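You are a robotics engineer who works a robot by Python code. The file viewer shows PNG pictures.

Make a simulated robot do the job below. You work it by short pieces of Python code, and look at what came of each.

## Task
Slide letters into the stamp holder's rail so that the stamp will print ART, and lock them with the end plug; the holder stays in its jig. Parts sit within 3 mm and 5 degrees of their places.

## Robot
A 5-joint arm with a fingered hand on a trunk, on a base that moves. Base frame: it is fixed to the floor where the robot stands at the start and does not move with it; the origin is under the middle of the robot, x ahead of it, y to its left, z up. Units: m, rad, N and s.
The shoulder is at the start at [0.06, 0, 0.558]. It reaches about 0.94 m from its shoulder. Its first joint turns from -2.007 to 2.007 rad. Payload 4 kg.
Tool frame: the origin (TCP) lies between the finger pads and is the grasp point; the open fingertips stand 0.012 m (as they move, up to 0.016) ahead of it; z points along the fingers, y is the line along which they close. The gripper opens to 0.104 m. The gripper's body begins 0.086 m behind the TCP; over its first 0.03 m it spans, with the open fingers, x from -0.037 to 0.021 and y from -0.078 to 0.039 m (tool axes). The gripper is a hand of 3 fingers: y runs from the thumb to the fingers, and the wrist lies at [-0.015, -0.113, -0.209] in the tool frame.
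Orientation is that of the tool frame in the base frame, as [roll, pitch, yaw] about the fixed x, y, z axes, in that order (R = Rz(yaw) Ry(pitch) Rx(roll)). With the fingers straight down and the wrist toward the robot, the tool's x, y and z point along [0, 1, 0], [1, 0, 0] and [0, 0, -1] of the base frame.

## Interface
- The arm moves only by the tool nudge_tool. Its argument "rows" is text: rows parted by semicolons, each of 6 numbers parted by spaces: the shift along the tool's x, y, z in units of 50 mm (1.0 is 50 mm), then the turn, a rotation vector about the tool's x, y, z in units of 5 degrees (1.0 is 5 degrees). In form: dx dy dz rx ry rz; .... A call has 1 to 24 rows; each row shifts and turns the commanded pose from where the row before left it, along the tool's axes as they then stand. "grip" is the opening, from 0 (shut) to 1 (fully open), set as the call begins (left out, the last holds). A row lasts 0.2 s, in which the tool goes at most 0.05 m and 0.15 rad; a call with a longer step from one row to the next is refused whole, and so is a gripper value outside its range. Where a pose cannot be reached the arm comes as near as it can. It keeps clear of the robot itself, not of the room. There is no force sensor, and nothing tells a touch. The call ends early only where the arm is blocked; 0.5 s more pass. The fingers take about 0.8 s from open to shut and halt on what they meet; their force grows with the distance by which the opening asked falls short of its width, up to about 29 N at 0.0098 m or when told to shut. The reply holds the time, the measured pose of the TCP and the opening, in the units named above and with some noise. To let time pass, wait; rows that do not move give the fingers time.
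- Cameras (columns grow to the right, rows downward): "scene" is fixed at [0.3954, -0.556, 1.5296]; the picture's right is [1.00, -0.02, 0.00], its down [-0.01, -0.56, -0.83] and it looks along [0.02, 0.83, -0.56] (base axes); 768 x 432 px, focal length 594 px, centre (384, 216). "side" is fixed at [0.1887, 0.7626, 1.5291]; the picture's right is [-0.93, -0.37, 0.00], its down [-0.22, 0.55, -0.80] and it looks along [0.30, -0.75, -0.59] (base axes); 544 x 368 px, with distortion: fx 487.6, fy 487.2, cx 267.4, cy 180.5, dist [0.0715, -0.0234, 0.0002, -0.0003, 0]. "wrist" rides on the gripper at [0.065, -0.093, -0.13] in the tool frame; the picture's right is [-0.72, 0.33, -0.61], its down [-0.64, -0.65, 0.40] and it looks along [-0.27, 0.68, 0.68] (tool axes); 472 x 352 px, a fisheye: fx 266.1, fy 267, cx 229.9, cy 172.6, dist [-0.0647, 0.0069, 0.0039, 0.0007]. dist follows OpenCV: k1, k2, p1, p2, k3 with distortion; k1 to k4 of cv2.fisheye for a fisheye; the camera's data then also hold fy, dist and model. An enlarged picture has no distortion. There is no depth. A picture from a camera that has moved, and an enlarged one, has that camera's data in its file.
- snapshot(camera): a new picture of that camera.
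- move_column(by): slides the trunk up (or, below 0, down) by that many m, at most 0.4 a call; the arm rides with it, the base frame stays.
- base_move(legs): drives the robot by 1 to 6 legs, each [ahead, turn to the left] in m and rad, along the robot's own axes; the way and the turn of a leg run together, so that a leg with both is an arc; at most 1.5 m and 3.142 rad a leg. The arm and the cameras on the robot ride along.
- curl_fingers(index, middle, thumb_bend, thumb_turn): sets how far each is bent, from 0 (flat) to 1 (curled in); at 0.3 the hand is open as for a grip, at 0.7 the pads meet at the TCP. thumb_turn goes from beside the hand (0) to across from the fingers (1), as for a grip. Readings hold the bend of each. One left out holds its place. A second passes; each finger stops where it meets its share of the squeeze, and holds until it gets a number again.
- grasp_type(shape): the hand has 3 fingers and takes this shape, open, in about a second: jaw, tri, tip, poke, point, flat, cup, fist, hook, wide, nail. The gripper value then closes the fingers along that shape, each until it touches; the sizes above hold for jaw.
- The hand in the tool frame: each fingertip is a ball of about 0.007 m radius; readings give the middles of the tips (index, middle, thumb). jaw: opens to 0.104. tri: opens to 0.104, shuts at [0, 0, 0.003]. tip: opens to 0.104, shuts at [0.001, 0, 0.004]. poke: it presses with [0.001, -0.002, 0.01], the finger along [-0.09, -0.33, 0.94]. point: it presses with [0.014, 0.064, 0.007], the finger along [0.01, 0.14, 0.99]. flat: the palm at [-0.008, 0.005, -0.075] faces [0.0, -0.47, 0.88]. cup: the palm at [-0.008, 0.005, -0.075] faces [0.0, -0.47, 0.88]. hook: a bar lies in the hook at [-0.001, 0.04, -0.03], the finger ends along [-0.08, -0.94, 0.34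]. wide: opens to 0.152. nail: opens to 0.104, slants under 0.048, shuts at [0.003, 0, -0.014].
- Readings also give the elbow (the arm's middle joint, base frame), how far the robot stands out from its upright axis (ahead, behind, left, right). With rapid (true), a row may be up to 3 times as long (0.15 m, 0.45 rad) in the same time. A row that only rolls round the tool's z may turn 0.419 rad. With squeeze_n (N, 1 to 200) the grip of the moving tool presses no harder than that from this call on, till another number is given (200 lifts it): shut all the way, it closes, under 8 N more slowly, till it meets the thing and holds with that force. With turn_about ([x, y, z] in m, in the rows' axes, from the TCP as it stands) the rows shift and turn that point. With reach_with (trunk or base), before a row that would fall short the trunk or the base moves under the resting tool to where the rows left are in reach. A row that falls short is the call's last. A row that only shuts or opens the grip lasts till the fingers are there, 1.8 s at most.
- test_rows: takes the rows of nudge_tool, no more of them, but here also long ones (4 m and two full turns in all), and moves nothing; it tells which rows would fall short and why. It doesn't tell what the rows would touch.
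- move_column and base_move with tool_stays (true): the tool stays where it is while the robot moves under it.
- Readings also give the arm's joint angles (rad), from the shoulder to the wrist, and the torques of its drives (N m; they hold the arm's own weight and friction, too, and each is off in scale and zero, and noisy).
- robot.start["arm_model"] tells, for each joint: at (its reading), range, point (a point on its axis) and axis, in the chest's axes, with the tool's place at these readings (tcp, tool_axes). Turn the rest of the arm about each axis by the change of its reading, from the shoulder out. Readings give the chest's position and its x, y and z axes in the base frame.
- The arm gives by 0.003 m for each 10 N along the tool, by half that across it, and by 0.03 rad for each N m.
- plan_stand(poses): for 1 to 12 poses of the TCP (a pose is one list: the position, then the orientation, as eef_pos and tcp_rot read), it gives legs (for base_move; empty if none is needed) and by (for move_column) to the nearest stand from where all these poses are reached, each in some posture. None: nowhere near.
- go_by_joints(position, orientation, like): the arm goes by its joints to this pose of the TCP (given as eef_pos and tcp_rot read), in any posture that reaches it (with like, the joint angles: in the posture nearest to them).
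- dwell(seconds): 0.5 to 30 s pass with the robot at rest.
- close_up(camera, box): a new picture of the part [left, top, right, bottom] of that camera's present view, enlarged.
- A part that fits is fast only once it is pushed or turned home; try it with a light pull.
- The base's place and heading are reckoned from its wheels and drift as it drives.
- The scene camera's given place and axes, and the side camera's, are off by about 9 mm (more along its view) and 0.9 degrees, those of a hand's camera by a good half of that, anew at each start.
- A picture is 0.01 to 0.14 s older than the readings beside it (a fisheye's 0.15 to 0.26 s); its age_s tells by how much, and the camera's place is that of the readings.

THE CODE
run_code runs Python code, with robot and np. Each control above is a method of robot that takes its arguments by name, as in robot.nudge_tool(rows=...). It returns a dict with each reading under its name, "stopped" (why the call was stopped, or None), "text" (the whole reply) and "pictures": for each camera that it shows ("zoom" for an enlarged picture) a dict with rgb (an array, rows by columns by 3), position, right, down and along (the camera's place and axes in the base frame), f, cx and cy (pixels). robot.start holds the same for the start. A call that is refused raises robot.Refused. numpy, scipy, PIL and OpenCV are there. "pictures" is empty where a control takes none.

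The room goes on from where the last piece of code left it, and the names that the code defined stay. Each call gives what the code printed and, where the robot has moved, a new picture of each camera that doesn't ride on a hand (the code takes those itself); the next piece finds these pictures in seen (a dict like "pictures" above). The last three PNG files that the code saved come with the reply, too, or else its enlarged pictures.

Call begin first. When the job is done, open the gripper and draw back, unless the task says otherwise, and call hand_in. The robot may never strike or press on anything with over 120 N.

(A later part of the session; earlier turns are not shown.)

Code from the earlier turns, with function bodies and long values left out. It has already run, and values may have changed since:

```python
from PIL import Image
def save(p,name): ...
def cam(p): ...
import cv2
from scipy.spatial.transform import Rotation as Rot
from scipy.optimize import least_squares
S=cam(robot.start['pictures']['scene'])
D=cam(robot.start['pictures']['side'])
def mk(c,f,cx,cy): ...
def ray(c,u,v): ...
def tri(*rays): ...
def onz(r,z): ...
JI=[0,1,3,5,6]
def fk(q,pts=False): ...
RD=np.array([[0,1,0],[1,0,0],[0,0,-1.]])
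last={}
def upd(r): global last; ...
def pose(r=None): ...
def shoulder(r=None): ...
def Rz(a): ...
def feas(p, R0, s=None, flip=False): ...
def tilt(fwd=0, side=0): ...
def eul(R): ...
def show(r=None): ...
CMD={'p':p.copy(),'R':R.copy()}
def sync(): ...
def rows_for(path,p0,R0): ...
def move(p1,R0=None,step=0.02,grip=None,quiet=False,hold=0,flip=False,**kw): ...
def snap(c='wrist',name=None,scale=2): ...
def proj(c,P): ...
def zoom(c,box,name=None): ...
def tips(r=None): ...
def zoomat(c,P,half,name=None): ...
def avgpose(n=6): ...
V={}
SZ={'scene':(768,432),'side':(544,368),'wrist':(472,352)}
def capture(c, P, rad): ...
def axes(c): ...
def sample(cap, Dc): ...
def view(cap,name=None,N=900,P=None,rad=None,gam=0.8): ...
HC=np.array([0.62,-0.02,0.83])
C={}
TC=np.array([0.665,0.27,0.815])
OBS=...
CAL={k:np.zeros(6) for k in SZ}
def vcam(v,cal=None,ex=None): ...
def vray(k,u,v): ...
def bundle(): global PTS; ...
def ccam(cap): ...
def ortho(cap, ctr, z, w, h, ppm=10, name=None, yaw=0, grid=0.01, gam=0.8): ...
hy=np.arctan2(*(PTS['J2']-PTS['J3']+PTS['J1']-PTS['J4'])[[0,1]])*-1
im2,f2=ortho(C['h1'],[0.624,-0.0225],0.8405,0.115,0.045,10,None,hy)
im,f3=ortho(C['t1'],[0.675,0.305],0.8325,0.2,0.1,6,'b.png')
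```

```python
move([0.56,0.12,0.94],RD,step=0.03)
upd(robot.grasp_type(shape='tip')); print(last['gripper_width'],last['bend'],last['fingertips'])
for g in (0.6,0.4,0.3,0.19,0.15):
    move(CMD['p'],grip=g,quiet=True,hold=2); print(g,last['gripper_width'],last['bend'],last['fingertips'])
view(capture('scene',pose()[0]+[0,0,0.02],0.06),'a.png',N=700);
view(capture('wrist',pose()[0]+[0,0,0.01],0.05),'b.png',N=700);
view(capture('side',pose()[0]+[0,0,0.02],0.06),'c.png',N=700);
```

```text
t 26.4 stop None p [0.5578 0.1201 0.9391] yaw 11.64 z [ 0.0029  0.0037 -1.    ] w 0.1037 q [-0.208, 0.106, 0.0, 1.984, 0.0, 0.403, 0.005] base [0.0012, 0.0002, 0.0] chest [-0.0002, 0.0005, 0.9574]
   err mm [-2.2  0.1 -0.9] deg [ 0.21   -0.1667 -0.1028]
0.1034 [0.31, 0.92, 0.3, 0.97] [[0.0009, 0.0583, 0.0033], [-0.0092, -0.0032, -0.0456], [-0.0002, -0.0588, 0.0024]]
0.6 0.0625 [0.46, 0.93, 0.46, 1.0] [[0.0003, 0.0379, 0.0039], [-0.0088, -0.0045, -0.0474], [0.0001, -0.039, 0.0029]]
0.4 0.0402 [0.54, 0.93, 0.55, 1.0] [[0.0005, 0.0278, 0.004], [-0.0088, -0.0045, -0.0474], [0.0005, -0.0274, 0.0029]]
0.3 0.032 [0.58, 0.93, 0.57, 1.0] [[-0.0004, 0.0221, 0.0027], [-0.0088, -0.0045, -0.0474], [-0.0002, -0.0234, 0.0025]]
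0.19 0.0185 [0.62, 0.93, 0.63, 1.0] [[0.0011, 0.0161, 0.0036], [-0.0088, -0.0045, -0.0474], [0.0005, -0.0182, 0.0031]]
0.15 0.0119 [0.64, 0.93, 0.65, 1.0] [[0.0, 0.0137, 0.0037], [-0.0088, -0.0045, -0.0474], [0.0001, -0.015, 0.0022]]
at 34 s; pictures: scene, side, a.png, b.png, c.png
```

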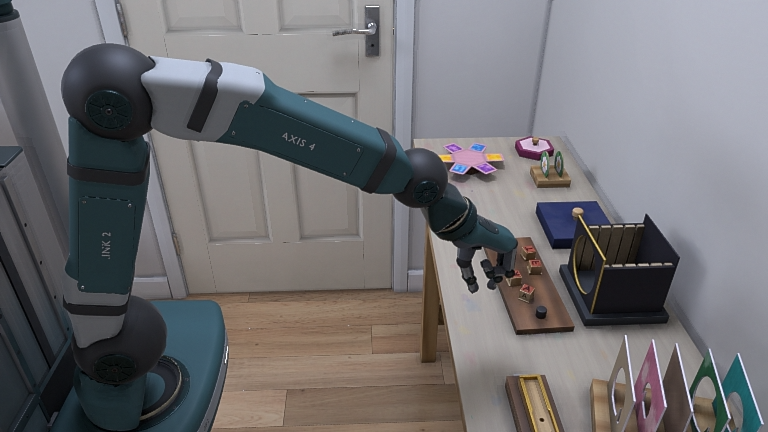

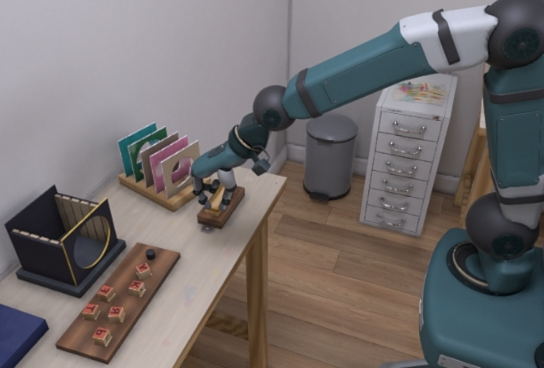

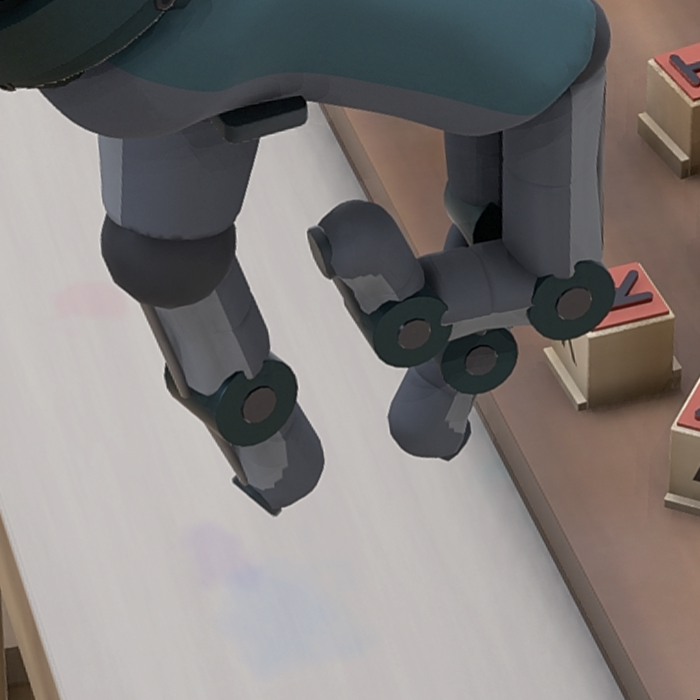

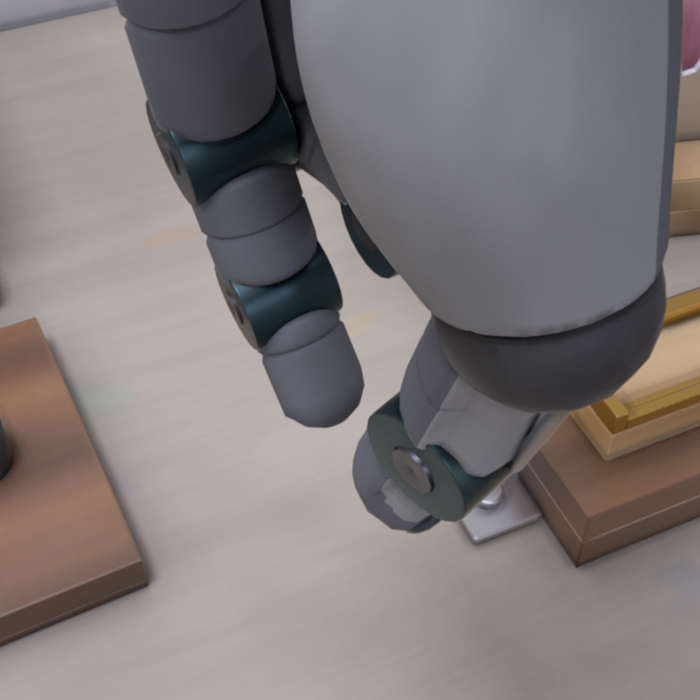

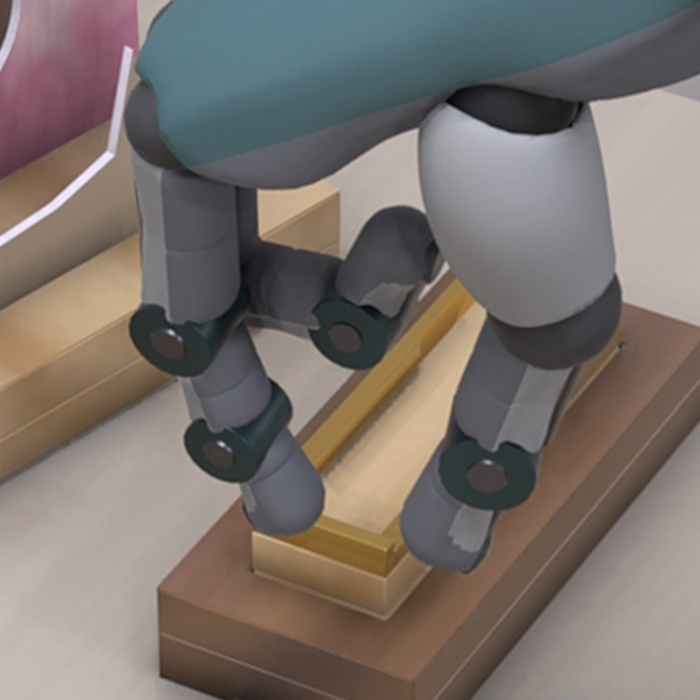

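```python
def chestT(r=None):
    r=r or last; T=np.eye(4); T[:3,:3]=np.array(r['chest axes']).T; T[:3,3]=r['chest position']; return T
CP=np.array([0.065,-0.093,-0.13]); CA=np.array([-0.27,0.68,0.68])
move([0.50,0.2,1.12],RD,step=0.04)
best=[]
for roll in np.arange(-3,3.01,0.25):
    for q6 in (1.0,1.4,1.8):
        q=[-1.75,0.05,0,1.35,0,q6,roll]; T=chestT()@fk(q); a=T[:3,:3]@CA
        best.append((a@np.array([-0.5,-0.35,-0.79]),q,T[:3,3],a))
best.sort(key=lambda b:-b[0])
for b in best[:4]: print(b)
```

```text
t 35.6 stop None p [0.4978 0.2001 1.12  ] yaw 22.7 z [-0.0037 -0.0005 -1.    ] w 0.0123 q [-0.398, -0.07, 0.0, 1.66, 0.0, 0.908, 0.003] base [0.0012, 0.0002, 0.0] chest [0.0001, 0.0006, 0.9574]
   err mm [-2.2  0.1  0. ] deg [-0.0264  0.212   0.1175]
(np.float64(0.9436547996281216), [-1.75, 0.05, 0, 1.35, 0, 1.8, np.float64(-3.0)], array([0.0056, 0.4138, 1.1547]), array([-0.2552, -0.1983, -0.9451]))
(np.float64(0.9386402107193194), [-1.75, 0.05, 0, 1.35, 0, 1.8, np.float64(3.0)], array([-0.0049,  0.4162,  1.1545]), array([-0.2045, -0.2665, -0.9407]))
(np.float64(0.9362619537234332), [-1.75, 0.05, 0, 1.35, 0, 1.8, np.float64(-2.75)], array([0.014 , 0.4092, 1.1551]), array([-0.2826, -0.1285, -0.9494]))
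(np.float64(0.9226999294294996), [-1.75, 0.05, 0, 1.35, 0, 1.8, np.float64(2.75)], array([-0.0145,  0.4158,  1.1544]), array([-0.1454, -0.3127, -0.9374]))
at 36 s; pictures: scene, side
```

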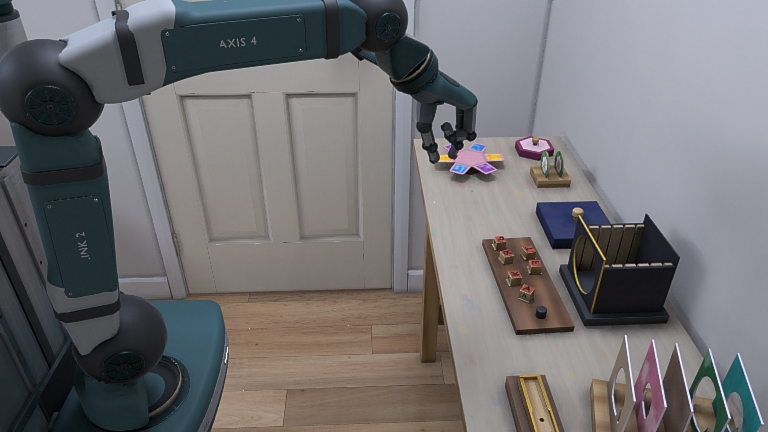

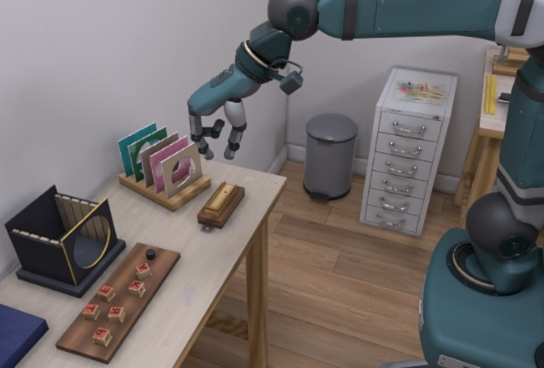

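```python
def run_path(path,grip=None,**kw):
    while path:
        seg,path=path[:24],path[24:]
        a=dict(rows='; '.join(rows_for(seg,CMD['p'],CMD['R'])),**kw)
        if grip is not None: a['grip']=grip
        r=upd(robot.nudge_tool(**a))
        CMD['p'],CMD['R']=seg[-1][0].copy(),seg[-1][1].copy()
        if r['stopped']:
            print('STOPPED',r['text']); sync(); return False
    return True
def jmove(q1,q_from=None,dp=0.035,da=0.11):
    qa=np.array(last['joint angles'] if q_from is None else q_from,float); q1=np.array(q1,float); Tc=chestT()
    for n in range(1,200):
        Ts=[Tc@fk(qa+(q1-qa)*i/n) for i in range(n+1)]
        if all(np.linalg.norm(a[:3,3]-b[:3,3])<dp and Rot.from_matrix(a[:3,:3].T@b[:3,:3]).magnitude()<da for a,b in zip(Ts,Ts[1:])): break
    ok=run_path([(T[:3,3],T[:3,:3]) for T in Ts[1:]]); show(); return ok
T=chestT()@fk(last['joint angles']); print('fk check',(T[:3,3]-pose()[0])*1000, np.degrees(Rot.from_matrix(T[:3,:3]@pose()[1].T).as_rotvec()))
jmove([-1.2,0.05,0,1.35,0,1.3,0])
jmove([-1.7,0.05,0,1.35,0,1.9,2.75])
upd(robot.dwell(seconds=0.5))
w=snap('wrist','a.png'); print(cam(w))
```

```text
fk check [ 0.6202  1.255  -0.3896] [ 0.0698 -0.0461 -0.0331]
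t 38.6 stop None p [0.2167 0.44   1.163 ] yaw 68.78 z [-0.0734 -0.1863 -0.9797] w 0.0123 q [-1.197, 0.047, 0.0, 1.358, 0.0, 1.292, -0.002] base [0.0012, 0.0002, 0.0] chest [-0.0002, 0.0006, 0.9574]
t 43.6 stop None p [0.0093 0.3965 1.1536] yaw -62.32 z [-0.283   0.3923 -0.8752] w 0.0123 q [-1.698, 0.052, 0.0, 1.347, 0.0, 1.897, 2.749] base [0.0012, 0.0002, 0.0] chest [-0.0001, 0.0007, 0.9574]
{'position': array([0.0651, 0.4509, 1.3084]), 'right': array([-0.3184, -0.8483,  0.4231]), 'down': array([-0.9367,  0.3502, -0.0028]), 'along': array([-0.1458, -0.3972, -0.9061]), 'f': 266.1, 'cx': 229.9, 'cy': 172.6, 'fy': 267.0, 'dist': array([-0.0647,  0.0069,  0.0039,  0.0007]), 'model': 'fisheye', 'age_s': 0.233}
at 44 s; pictures: scene, side, a.png
```

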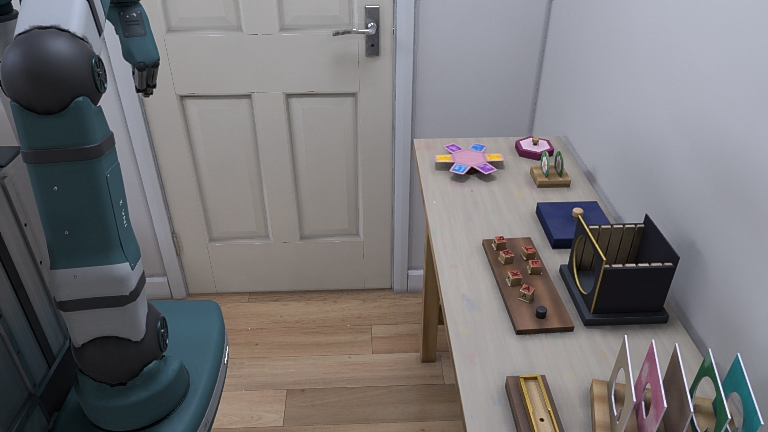

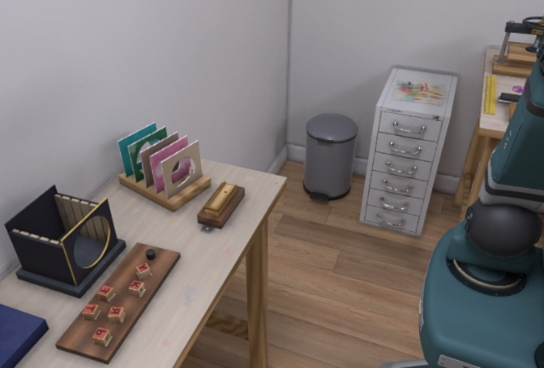

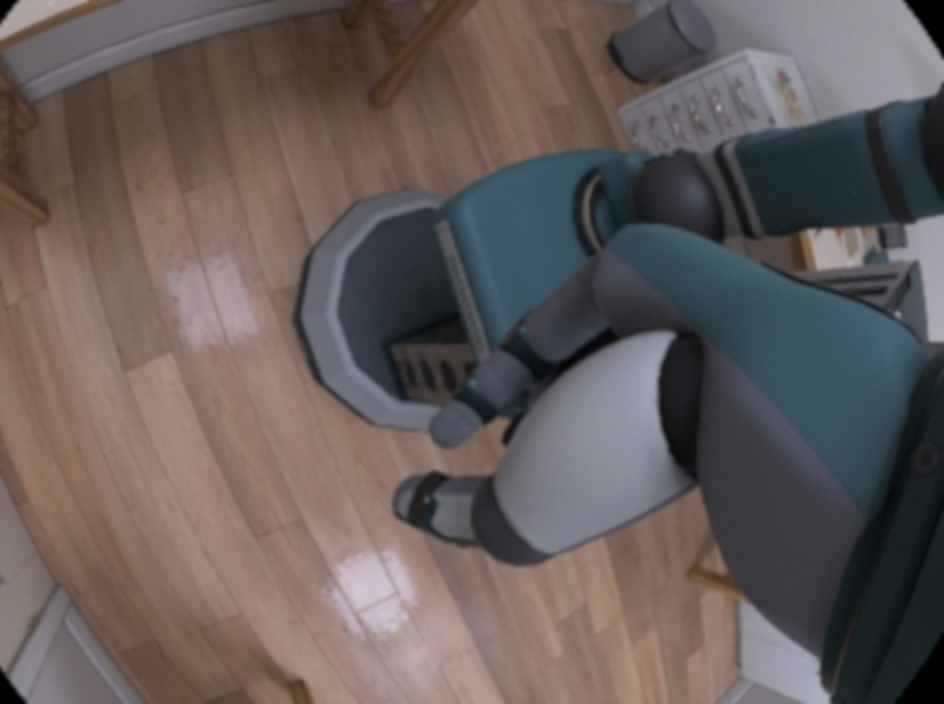

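```python
jmove([-1.2,0.05,0,1.35,0,1.3,0])
print('theatre wall corner bottom',tri(vray('t0',560,262),vray('td',245,384),vray('ts',846,372),vray('t1',453,228)))
pb=tri(vray('t0',560,262),vray('td',245,384),vray('ts',846,372))[0]
print('theatre top',tri(vray('td',222,87),(pb,np.array([0,0,1.]))))
print('theatre other',onz(vray('t0',1028,385),pb[2]),'base corner',onz(vray('t0',514,322),0.8),onz(vray('t0',1037,472),0.8))
def fcam(c,b):
    x=CAL[c]; Rc=axes(b); o=np.array(b['position'])+Rc@x[:3]; Rc=Rc@Rot.from_rotvec(x[3:]).as_matrix()
    d=dict(b); d.update(position=o,right=Rc[:,0],down=Rc[:,1],along=Rc[:,2]); return d
print('card top +y',tri(ray(fcam('scene',S),626,336),ray(fcam('side',D),161.5,162)))
print('card top -y',tri(ray(fcam('scene',S),635,402),ray(fcam('side',D),198.5,140.5)))
print('rack',onz(vray('hd',345,318),0.8),onz(vray('h1',163,85),0.8))
LP={'T':(0.6943,0.3474,194.2),'R':(0.649,0.3359,198.0),'A':(0.6653,0.2305,53.3)}
for nm,k,fn in (('T','ts','a.png'),('T','td','b.png'),('T','t0','c.png')):
    V['L'+k]=view(C[k],fn,P=[LP[nm][0],LP[nm][1],0.823],rad=0.022,N=700)
```

```text
t 49.0 stop None p [0.215  0.4404 1.1649] yaw 68.56 z [-0.0762 -0.1884 -0.9791] w 0.0123 q [-1.199, 0.052, 0.0, 1.349, 0.0, 1.3, 0.005] base [0.0012, 0.0002, 0.0] chest [-0.0002, 0.0005, 0.9574]
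theatre wall corner bottom (array([0.7602, 0.3072, 0.8199]), [0.0009, 0.0008, 0.0004, 0.0004])
theatre top (array([0.7603, 0.3072, 0.9384]), [0.0002, 0.0002])
theatre other [0.7645 0.178  0.82  ] base corner [0.7516 0.317  0.8   ] [0.7554 0.168  0.8   ]
card top +y (array([0.7432, 0.0202, 0.9284]), [0.0001, 0.0001])
card top -y (array([ 0.7138, -0.0914,  0.9277]), [0.0007, 0.0007])
rack [ 0.6902 -0.0915  0.8   ] [0.7227 0.0348 0.8   ]
at 49 s; pictures: scene, side, a.png, b.png, c.png
```

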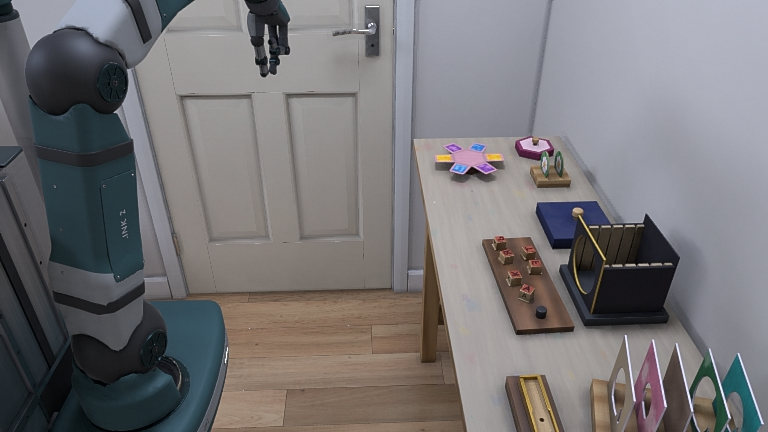

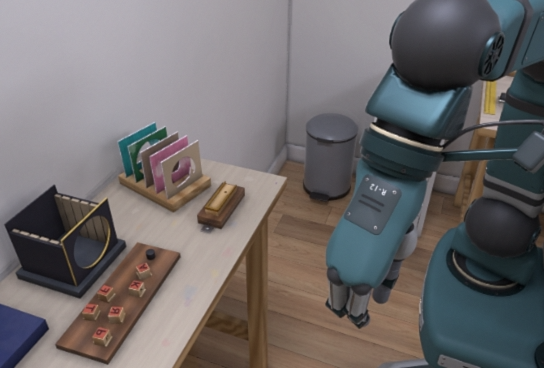

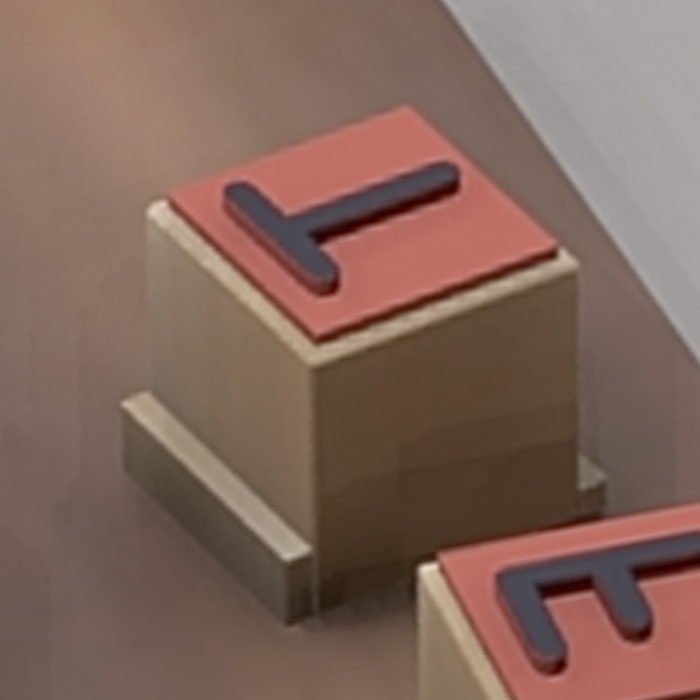

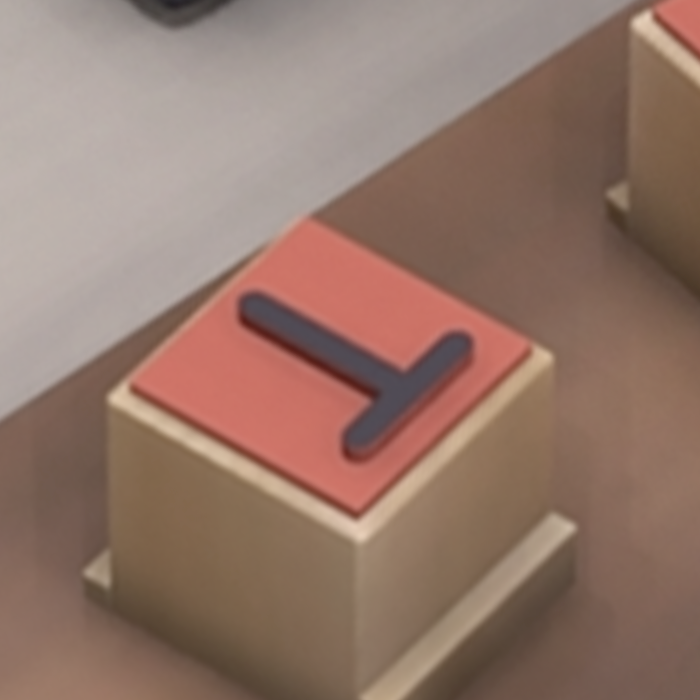

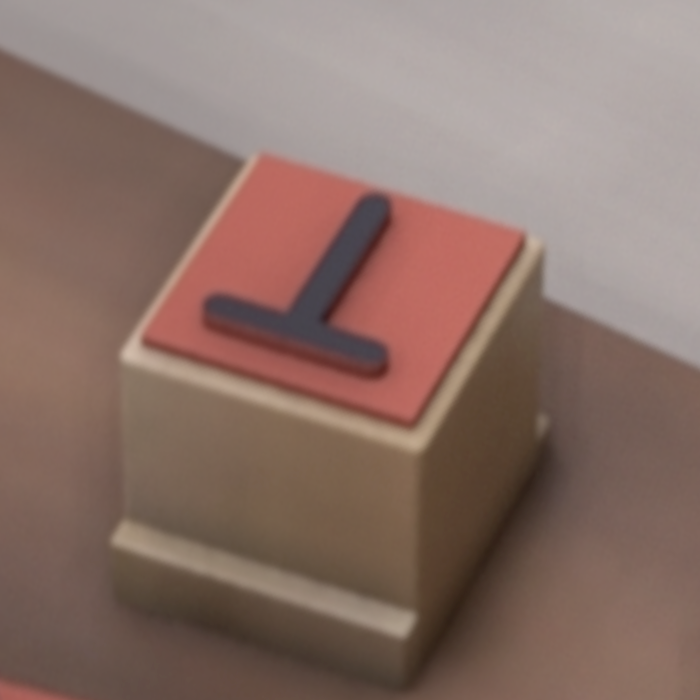

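```python
ob={'Lts':[('p',1,-1,166,197),('p',-1,-1,409,104),('p',-1,1,559,247),('p',1,1,317,335),('b',1,-1,146,208),('b',1,1,312,366),('b',-1,1,579,266),('f',1,-1,121,404),('f',1,1,287,561),('g',1,1,288,626),('g',1,-1,123,469),('f',-1,1,606,477)],
'Ltd':[('p',1,-1,358,511),('p',1,1,532,345),('p',-1,1,309,217),('p',-1,-1,131,385),('b',1,-1,358,540),('b',1,1,554,355),('b',-1,-1,107,398),('f',1,1,578,525),('f',-1,-1,83,573)],
'Lt0':[('p',1,-1,140,340),('p',1,1,416,420),('p',-1,1,526,233),('p',-1,-1,261,154),('b',1,-1,119,357),('b',1,1,420,448),('b',-1,1,546,244),('f',1,-1,109,543),('f',1,1,404,638),('g',1,1,405,688)]}
def res(x):
    c=x[:3];R=Rz(x[3]); pw,ph,bx,by,bh,fw,f1,f2=x[4:12]; r=[]
    for i,(k,o) in enumerate(ob.items()):
        cm=vcam(V[k])
        for t,a,b,u,v in o:
            X={'p':[a*pw,b*pw,ph],'b':[a*bx,b*by,bh],'f':[a*fw,b*by,f1 if a>0 else f2],'g':[a*fw,b*by,0]}[t]
            r+=list(proj(cm,c+R@X)[0]-[u,v]+x[12+2*i:14+2*i]*1000)
    return np.r_[r,x[12:]*1000/3]
s=least_squares(res,np.r_[0.694,0.347,0.8124,np.radians(194),.009,.021,.01,.01,.02,.012,.005,.002,np.zeros(6)],x_scale=0.001)
print(s.x[:3],np.degrees(s.x[3]),s.x[4:12]*1000,np.std(s.fun))
```

```text
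[0.6946 0.3472 0.813 ] 193.9950124199641 [ 8.9481 20.6445  9.8607  9.9323 19.4273 11.8735  4.9611  2.1598] 1.6104879177552833
at 49 s; pictures: none, as the robot has not moved
```

```python
def drive(legs):
    upd(robot.base_move(legs=legs)); sync(); show()
    if last['stopped']: print(last['text'])
jmove([0.2,0.0,0,1.45,0,1.05,0])
drive([[0.12,0]])
drive([[0,np.pi/2]])
print(shoulder(), last['stands out'])
```

```text
t 53.5 stop None p [ 0.551  -0.0836  1.1693] yaw -11.22 z [-0.0027 -0.0005 -1.    ] w 0.0123 q [0.199, 0.002, 0.0, 1.445, 0.0, 1.052, -0.002] base [0.0012, 0.0002, 0.0] chest [-0.0001, 0.0005, 0.9574]
t 55.0 stop None p [ 0.673  -0.0849  1.1687] yaw -11.33 z [-0.0027 -0.0005 -1.    ] w 0.0123 q [0.201, 0.002, 0.0, 1.445, 0.0, 1.052, -0.003] base [0.1231, -0.0019, -0.0] chest [0.1234, 0.001, 0.9576]
t 59.0 stop None p [0.2251 0.5486 1.169 ] yaw 76.9 z [ 0.0019 -0.0052 -1.    ] w 0.0123 q [0.199, 0.002, 0.0, 1.447, 0.0, 1.051, -0.003] base [0.1219, 0.0, 1.539] chest [0.1215, -0.0004, 0.9579]
[0.1234 0.0596 0.9579] [0.593, 0.286, 0.326, 0.326]
at 59 s; pictures: scene, side
```

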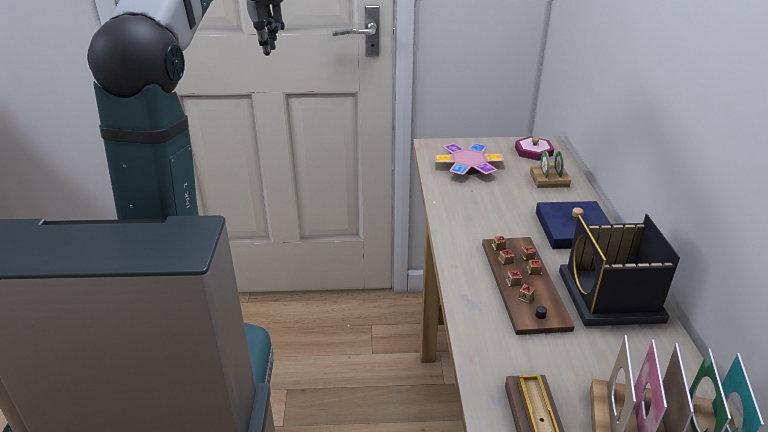

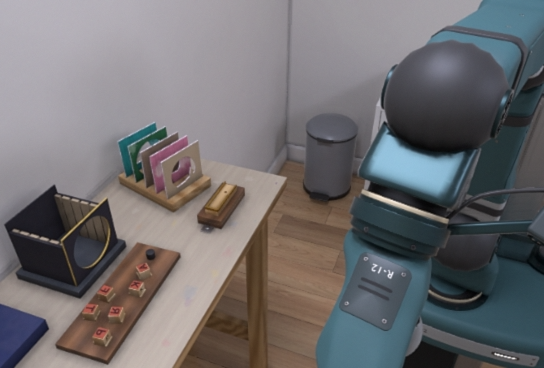

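```python
def ik(p,R,qi=None):
    Tc=chestT(); qi=np.array(last['joint angles'] if qi is None else qi,float)
    def r(x):
        q=np.zeros(7);q[JI]=x;T=Tc@fk(q); return np.r_[T[:3,3]-p,0.2*Rot.from_matrix(T[:3,:3]@R.T).as_rotvec()]
    s=least_squares(r,qi[JI]); q=np.zeros(7);q[JI]=s.x; return q,np.linalg.norm(s.fun)
def yawof(R): return np.degrees(np.arctan2(R[1,1],R[0,1]))
def need_drive(p,R0,yaw):
    s=shoulder(); h=np.array(last['chest axes'][0])
    from scipy.optimize import brentq
    return brentq(lambda d:(yawof(feas(p,R0,s+d*h))-yaw+180)%360-180,-0.8,0.8)
pT=np.array([0.6946,0.3472,0.829])
for sd in (-5.5,5.5):
    R=feas(pT,tilt(0,sd)); q,e=ik(pT,R,[1.1,0.5,0,1.5,0,0.5,0]); print(sd,R[:,2],yawof(R),q,e,need_drive(pT,tilt(0,sd),14))
    pp=np.array([0.58,0.12,0.816]); Rf=feas(pp,tilt(0,sd),flip=True); q,e=ik(pp,Rf,[1.5,0.9,0,1.2,0,1.7,3*np.sign(-q[6])]); print('  flip',yawof(Rf),q,e)
```

```text
-5.5 [ 0.0524 -0.0803 -0.9954] 33.1389406543108 [ 1.087   0.5873  0.      1.6215  0.      0.2811 -0.1585] 1.7045797247738906e-05 0.21149975088324383
  flip -164.05158684453383 [1.3869 0.7333 0.     1.4064 0.     1.654  2.9831] 1.9439116942113983e-05
5.5 [-0.0291  0.0913 -0.9954] 17.645576880071523 [1.1044 0.5814 0.     1.6411 0.     0.2674 0.1588] 1.927478268263501e-05 0.044131712522900324
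  flip -177.1589422977806 [ 1.3627  0.7471  0.      1.3906  0.      1.656  -2.9828] 1.4662434873005708e-05
at 59 s; pictures: none, as the robot has not moved
```

```python
from scipy.ndimage import map_coordinates, gaussian_filter
def letter_segs():
    S_=[]; pw,ph,b,bh,fw=0.00895,0.0208,0.00995,0.0197,0.0119
    Z=np.array([0,0,1.])
    for a,c in ((1,0),(-1,0),(0,1),(0,-1)):
        n=np.array([a,c,0.]); t=np.array([-c,a,0.])
        S_.append((n*pw-t*pw+Z*ph,n*pw+t*pw+Z*ph,'pad',None))
        if a:
            fh=0.005 if a>0 else 0.002
            S_.append((n*fw-t*b+Z*fh,n*fw+t*b+Z*fh,'face',n))
            S_.append((n*fw-t*b,n*fw+t*b,'face',n))
        else: S_.append((n*b-t*fw,n*b+t*fw,'face',n))
    for a in(1,-1):
        for c in(1,-1):
            S_.append((np.array([a*b,c*b,0.006]),np.array([a*b,c*b,bh-0.001]),'any',(np.array([a,0,0.]),np.array([0,c,0.]))))
    return S_
def rail_segs():
    S_=[]; A=lambda *x:np.array(x,float)/1000
    for sg,h in((1,7.2),(-1,4.2)):
        S_.append((A(sg*15.5,-2,h),A(sg*15.5,-100,h),'top',None))
        S_.append((A(sg*12.5,-62,h),A(sg*12.5,-100,h),'top',None))
        S_.append((A(sg*10.5,-4,h),A(sg*10.5,-57,h),'top',None))
    S_.append((A(-15.5,3.8,7.2),A(15.5,3.8,7.2),'top',None))
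    S_.append((A(-10,0,7.2),A(10,0,7.2),'top',None))
    S_.append((A(-12,-100.3,0),A(12,-100.3,0),'top',None))
    an=np.linspace(0,2*np.pi,13)
    for a,b in zip(an,an[1:]): S_.append((A(3.45*np.cos(a),-70+3.45*np.sin(a),0),A(3.45*np.cos(b),-70+3.45*np.sin(b),0),'top',None))
    return S_
LS=letter_segs(); RS=rail_segs()
def segpts(segs,p,R,o,ds=0.001):
    P=[];Tn=[];K=[]
    for a,b,kind,n in segs:
        d=R.T@(o-p)-(a+b)/2
        if kind=='face' and d@n<0.03*np.linalg.norm(d): continue
        if kind=='any' and d@n[0]<0 and d@n[1]<0: continue
        L=np.linalg.norm(b-a); m=max(1,int(L/ds))
        for t in (np.arange(m)+.5)/m:
            if m>4 and (t*L<0.001 or (1-t)*L<0.001): continue
            P.append(a+(b-a)*t);Tn.append((b-a)/L);K.append(kind)
    return np.array(P),np.array(Tn),np.array(K)
def prep(v):
    if 'lab' not in v:
        lab=cv2.cvtColor(v['rgb'],cv2.COLOR_RGB2LAB).astype(np.float32)
        ppm=v['f']/np.linalg.norm(v['ctr']-vcam(v)['position'])/1000 if 'ctr' in v else 10
        v['lab']=gaussian_filter(lab,(ppm*.12,ppm*.12,0))
    return v['lab']
def efit(views,segs,p,R,mode='xyyaw',ranges=(2.0,1.2,0.7,0.5,0.4),cams=None,prior=None):
    p=np.array(p,float); R=R.copy(); p00,R00=p.copy(),R.copy()
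    idx={'xyyaw':[0,1,5],'xyzyaw':[0,1,2,5],'all':[0,1,2,3,4,5],'xyz':[0,1,2],'xy':[0,1]}[mode]
    for rg in ranges:
        data=[]
        for i,v in enumerate(views):
            c=cams[i] if cams else vcam(v); lab=prep(v); ppm=c['f']/np.linalg.norm(p-c['position'])/1000
            P,Tn,K=segpts(segs,p,R,c['position']); uv=proj(c,p+P@R.T); t=proj(c,p+(P+Tn*1e-4)@R.T)-uv; t/=np.linalg.norm(t,axis=1)[:,None]; n=np.c_[-t[:,1],t[:,0]]
            s=np.arange(-rg*ppm-1,rg*ppm+1.01,0.5); pr=0
            for dt in(-.35,0,.35):
                Q=uv[:,None]+n[:,None]*s[None,:,None]+t[:,None]*dt*ppm
                pr=pr+np.stack([map_coordinates(lab[...,k],[Q[...,1],Q[...,0]],order=1,mode='nearest') for k in range(3)],-1)/3
            g=np.gradient(pr,axis=1)*2*ppm
            wch=np.where((K=='pad')[:,None],[0.25,2.0,0.3],[1,1.5,1.5]); G=np.linalg.norm(g*wch[:,None],axis=2)
            j=np.argmax(G*np.exp(-.5*(s/(rg*ppm))**2),1); st=G[np.arange(len(j)),j]
            ok=(j>0)&(j<len(s)-1)&(st>8)&(uv.min(1)>5)&(uv.max(1)<v['N']-5)
            data.append((c,P[ok],(uv+n*s[j][:,None])[ok],n[ok],ppm,np.minimum(st[ok],30)/30))
        def res(x):
            y=np.zeros(6);y[idx]=x; pp=p+y[:3]; RR=Rot.from_rotvec(y[3:]).as_matrix()@R
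            r=[((proj(c,pp+P@RR.T)-q)*n).sum(1)/ppm*w for c,P,q,n,ppm,w in data]
            if prior is not None: r.append(np.r_[pp-p00,Rot.from_matrix(RR@R00.T).as_rotvec()]/prior*0.3)
            return np.concatenate(r)
        s_=least_squares(res,np.zeros(len(idx)),loss='cauchy',f_scale=max(0.12,rg/4),x_scale=np.array([.001]*3+[.05]*3)[idx])
        y=np.zeros(6);y[idx]=s_.x; p=p+y[:3]; R=Rot.from_rotvec(y[3:]).as_matrix()@R
    print('  fit',p,'rpy',np.degrees(eul(R)).round(2),'med res %.2f mm n %d'%(np.median(abs(s_.fun)),len(s_.fun)))
    return p,R
def overlay(v,items,name=None,c=None):
    im=v['rgb'].copy(); c=c or vcam(v)
    for segs,p,R in items:
        P,_,_=segpts(segs,p,R,c['position'])
        for u in proj(c,p+P@R.T): cv2.circle(im,(int(round(u[0]*4)),int(round(u[1]*4))),5,(0,255,0),-1,cv2.LINE_AA,2)
    if name: Image.fromarray(im).save(name)
    return im
def look(c,P,rad,N=700,name=None):
    v=view(capture(c,P,rad),name,N=N); v['ctr']=np.array(P,float); return v
def vw(cap,P,rad,N=700,name=None):
    v=view(cap,name,N=N,P=P,rad=rad); v['ctr']=np.array(P,float); return v
# reference poses in the calibration frame
REF={}
vs=[vw(C[k],HC,0.07,1000) for k in('h0','h1','h3')]
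REF['rail']=efit(vs,RS,[0.6229,0.0255,0.834],Rz(np.radians(1.5)),'xyzyaw',ranges=(0.8,0.6,0.4,0.4)); overlay(vs[1],[(RS,*REF['rail'])],'a.png')
LP.update(K=(0.6522,0.2715,7),F=(0.6967,0.3033,180),P=(0.6445,0.3828,7.5))
for nm,(x,y,a) in LP.items():
    vs=[vw(C[k],[x,y,0.823],0.025) for k in('t0','t1')]; print(nm,end='')
    REF[nm]=efit(vs,LS,[x,y,0.8126],Rz(np.radians(a)),'xyzyaw')
    if nm=='T': overlay(vs[0],[(LS,*REF[nm])],'b.png')
drive([[0.044,0]])
jmove([1.1,0.2,0,1.6,0,0.7,0])
move([0.66,0.335,0.91],tilt(0,5.5),step=0.03,grip=0.36); upd(robot.dwell(seconds=0.5))
v=look('wrist',[0.67,0.34,0.823],0.06,900); overlay(v,[(LS,*REF[k]) for k in 'TRFP'],'c.png');
```

```text
fit [0.6232 0.0256 0.8335] rpy [0.   0.   1.48] med res 0.09 mm n 1340
T  fit [0.6956 0.3479 0.8108] rpy [   0.      0.   -165.83] med res 0.12 mm n 268
R  fit [0.6515 0.3369 0.8096] rpy [   0.      0.   -161.87] med res 0.11 mm n 251
A  fit [0.666  0.2302 0.8114] rpy [ 0.    0.   54.64] med res 0.09 mm n 246
K  fit [0.6525 0.2721 0.8111] rpy [0.   0.   7.03] med res 0.08 mm n 290
F  fit [0.6975 0.3035 0.8113] rpy [   0.      0.   -179.99] med res 0.09 mm n 259
P  fit [0.6451 0.3831 0.8105] rpy [0.   0.   8.02] med res 0.13 mm n 274
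t 60.3 stop None p [0.2258 0.5935 1.1694] yaw 76.9 z [ 0.0023 -0.0032 -1.    ] w 0.0123 q [0.199, 0.002, 0.0, 1.445, 0.0, 1.051, -0.003] base [0.1222, 0.0426, 1.536] chest [0.1233, 0.0449, 0.959]
t 64.1 stop None p [0.6342 0.3609 1.0288] yaw 25.05 z [-0.0046 -0.001  -1.    ] w 0.0123 q [1.1, 0.195, 0.0, 1.607, 0.0, 0.696, 0.002] base [0.1222, 0.0426, 1.536] chest [0.1233, 0.045, 0.959]
t 65.6 stop None p [0.6598 0.3339 0.9101] yaw 14.02 z [-0.0286  0.0917 -0.9954] w 0.0349 q [1.168, 0.319, 0.0, 1.794, 0.0, 0.38, 0.159] base [0.1222, 0.0426, 1.536] chest [0.1233, 0.0451, 0.959]
   err mm [-0.2 -1.1  0.1] deg [-0.0768  0.3096  0.0105]
at 66 s; pictures: scene, side, a.png, b.png, c.png
```

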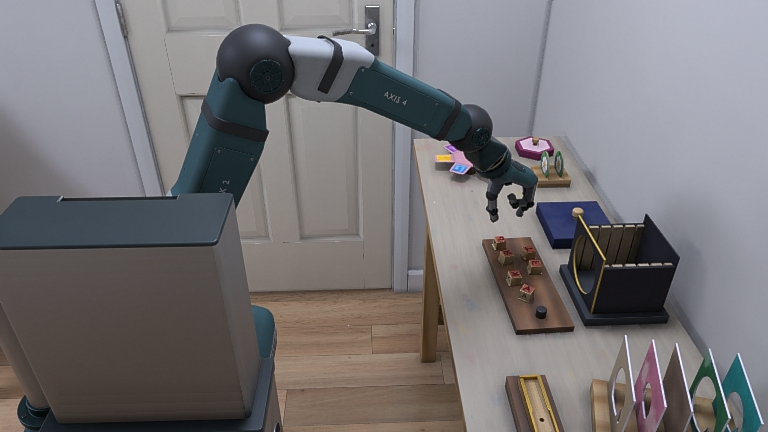

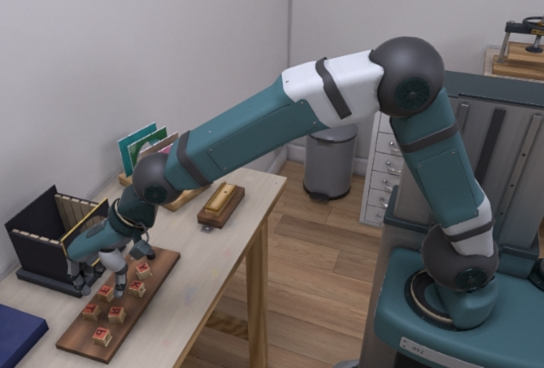

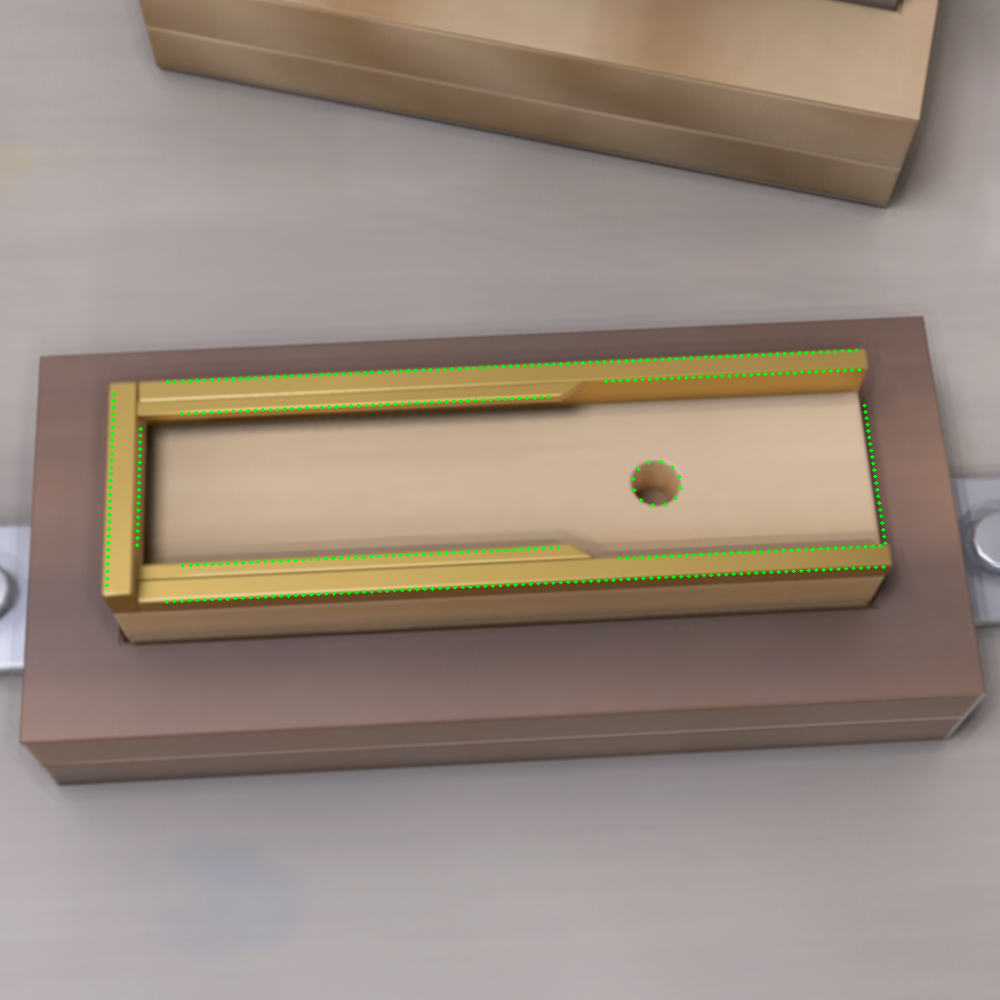

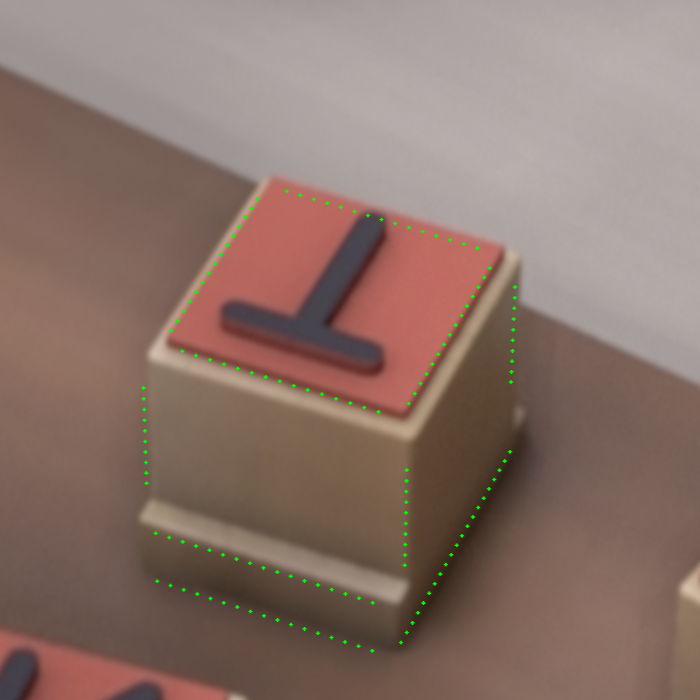

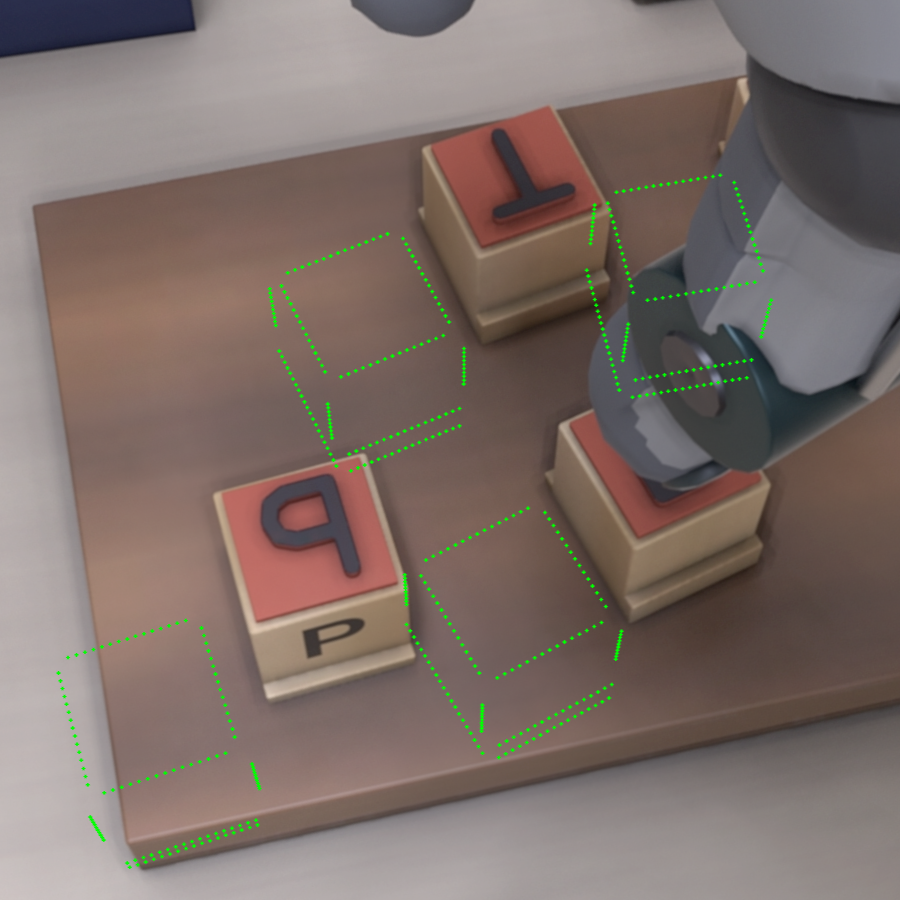

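```python
def letter_segs():
    S_=[]; pw,ph,b,bh,fw=0.00895,0.0208,0.00995,0.0198,0.0119
    Z=np.array([0,0,1.])
    for a,c in ((1,0),(-1,0),(0,1),(0,-1)):
        n=np.array([a,c,0.]); t=np.array([-c,a,0.])
        S_.append((n*pw-t*pw+Z*ph,n*pw+t*pw+Z*ph,'padfar',n))
        S_.append((n*pw-t*pw+Z*bh,n*pw+t*pw+Z*bh,'padnear',n))
        if a:
            fh=0.005 if a>0 else 0.002
            S_.append((n*fw-t*b+Z*fh,n*fw+t*b+Z*fh,'face',n))
            S_.append((n*fw-t*b,n*fw+t*b,'face',n))
        else: S_.append((n*b-t*fw,n*b+t*fw,'face',n))
    for a in(1,-1):
        for c in(1,-1):
            S_.append((np.array([a*b,c*b,0.006]),np.array([a*b,c*b,bh-0.001]),'any',(np.array([a,0,0.]),np.array([0,c,0.]))))
    return S_
def segpts(segs,p,R,o,ds=0.001):
    P=[];Tn=[];K=[]
    for a,b,kind,n in segs:
        d=R.T@(o-p)-(a+b)/2
        if kind=='face' and d@n<0.05*np.linalg.norm(d): continue
        if kind=='padnear' and d@n<0: continue
        if kind=='padfar' and d@n>=0: continue
        if kind=='any' and d@n[0]<0 and d@n[1]<0: continue
        L=np.linalg.norm(b-a); m=max(1,int(L/ds))
        for t in (np.arange(m)+.5)/m:
            if m>4 and (t*L<0.001 or (1-t)*L<0.001): continue
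            P.append(a+(b-a)*t);Tn.append((b-a)/L);K.append(kind[:3])
    return np.array(P),np.array(Tn),np.array(K)
LS=letter_segs()
def findpads(cap,z,ctr=None,w=0.16):
    ctr=cap['P'] if ctr is None else ctr
    im,f=ortho(cap,ctr,z+0.0205,w,w,5)
    lab=cv2.cvtColor(im,cv2.COLOR_RGB2LAB); m=(cv2.GaussianBlur(lab[...,1],(0,0),1)>152).astype(np.uint8)
    m=cv2.morphologyEx(m,cv2.MORPH_CLOSE,np.ones((15,15),np.uint8)); out=[]
    for cn in cv2.findContours(m,cv2.RETR_EXTERNAL,cv2.CHAIN_APPROX_NONE)[0]:
        (u,v),(a,b),an=cv2.minAreaRect(cn)
        if min(a,b)>40: out.append((f(u,v)[:2],(-an)%90,round(a/5,1),round(b/5,1)))
    return out
ZT=0.8124
for nm,(x,y,a) in LP.items():
    print(nm)
    for k in('t0','t1','ts'):
        r_=efit([vw(C[k],[x,y,0.823],0.025)],LS,[x,y,ZT],Rz(np.radians(a)),'xyyaw',ranges=(1.2,.7,.5,.4))
        if k=='t1': REF[nm]=r_
for o in findpads(v['cap'],ZT): print(o)
```

```text
T
  fit [0.6951 0.3471 0.8124] rpy [   0.      0.   -166.06] med res 0.07 mm n 145
  fit [0.6945 0.3477 0.8124] rpy [   0.      0.   -166.06] med res 0.07 mm n 124
  fit [0.6946 0.3487 0.8124] rpy [   0.      0.   -165.74] med res 0.07 mm n 143
R
  fit [0.65   0.3355 0.8124] rpy [   0.      0.   -161.93] med res 0.04 mm n 145
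  fit [0.6493 0.3361 0.8124] rpy [   0.      0.   -161.97] med res 0.04 mm n 114
  fit [0.6494 0.3371 0.8124] rpy [   0.      0.   -161.49] med res 0.07 mm n 143
A
  fit [0.666  0.2299 0.8124] rpy [ 0.    0.   54.31] med res 0.07 mm n 143
  fit [0.6655 0.2305 0.8124] rpy [ 0.    0.   54.21] med res 0.03 mm n 101
  fit [0.6654 0.2316 0.8124] rpy [ 0.    0.   53.63] med res 0.07 mm n 145
K
  fit [0.6524 0.2718 0.8124] rpy [0.   0.   6.96] med res 0.04 mm n 145
  fit [0.6518 0.2722 0.8124] rpy [0.   0.   6.59] med res 0.04 mm n 145
  fit [0.6517 0.2734 0.8124] rpy [0.   0.   6.94] med res 0.05 mm n 145
F
  fit [0.6975 0.303  0.8124] rpy [   0.      0.   -179.93] med res 0.05 mm n 145
  fit [0.6969 0.3035 0.8124] rpy [  0.     0.   179.98] med res 0.04 mm n 114
  fit [0.6969 0.3048 0.8124] rpy [   0.      0.   -179.92] med res 0.04 mm n 145
P
  fit [0.6449 0.3816 0.8124] rpy [0.   0.   8.43] med res 0.05 mm n 145
  fit [0.6442 0.3825 0.8124] rpy [0.  0.  8.2] med res 0.05 mm n 145
  fit [0.6444 0.3828 0.8124] rpy [0.   0.   7.78] med res 0.07 mm n 145
(array([0.6623, 0.3606]), 5.710594177246094, 18.0, 17.6)
(array([0.7114, 0.324 ]), 11.309928894042969, 17.8, 17.6)
at 66 s; pictures: none, as the robot has not moved
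```

```python
W2O={'t':np.zeros(3),'R':np.eye(3)}
def w2o(p,R=None):
    q=W2O['R']@np.array(p,float)+W2O['t']
    return q if R is None else (q,W2O['R']@R)
def o2w(p,R=None):
    q=W2O['R'].T@(np.array(p,float)-W2O['t'])
    return q if R is None else (q,W2O['R'].T@R)
def setw(ref,now):
    a=eul(now[1])[2]-eul(ref[1])[2]; W2O['R']=Rz(a); W2O['t']=now[0]-Rz(a)@ref[0]; print('  frame yaw %.2f'%np.degrees((a+np.pi)%(2*np.pi)-np.pi),W2O['t'])
cap=v['cap']
Tn=efit([vw(cap,[0.7114,0.324,0.823],0.025)],LS,[0.7114,0.324,ZT],Rz(np.radians(191.5)))
Pn=efit([vw(cap,[0.6623,0.3606,0.823],0.025)],LS,[0.6623,0.3606,ZT],Rz(np.radians(5.7)))
setw(REF['P'],Pn); setw(REF['T'],Tn)
overlay(v,[(LS,*w2o(*REF[k])) for k in 'TRFP'],'a.png')
pT=Tn[0]+[0,0,0.017]
print(yawof(feas(pT,tilt(0,5.5))),need_drive(pT,tilt(0,5.5),np.degrees(eul(Tn[1])[2])+180))
print(last['fingertips'])
```

```text
fit [0.7114 0.3239 0.8124] rpy [   0.      0.   -168.52] med res 0.04 mm n 142
  fit [0.6624 0.3606 0.8124] rpy [0.   0.   5.63] med res 0.04 mm n 124
  frame yaw -2.56 [0.0017 0.0073 0.    ]
  frame yaw -2.46 [0.0026 0.0064 0.    ]
11.355024195686799 -0.0014138652802047234
[[0.0004, 0.0266, 0.0043], [-0.0088, -0.0045, -0.0474], [0.0, -0.026, 0.0029]]
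at 66 s; pictures: a.png
```

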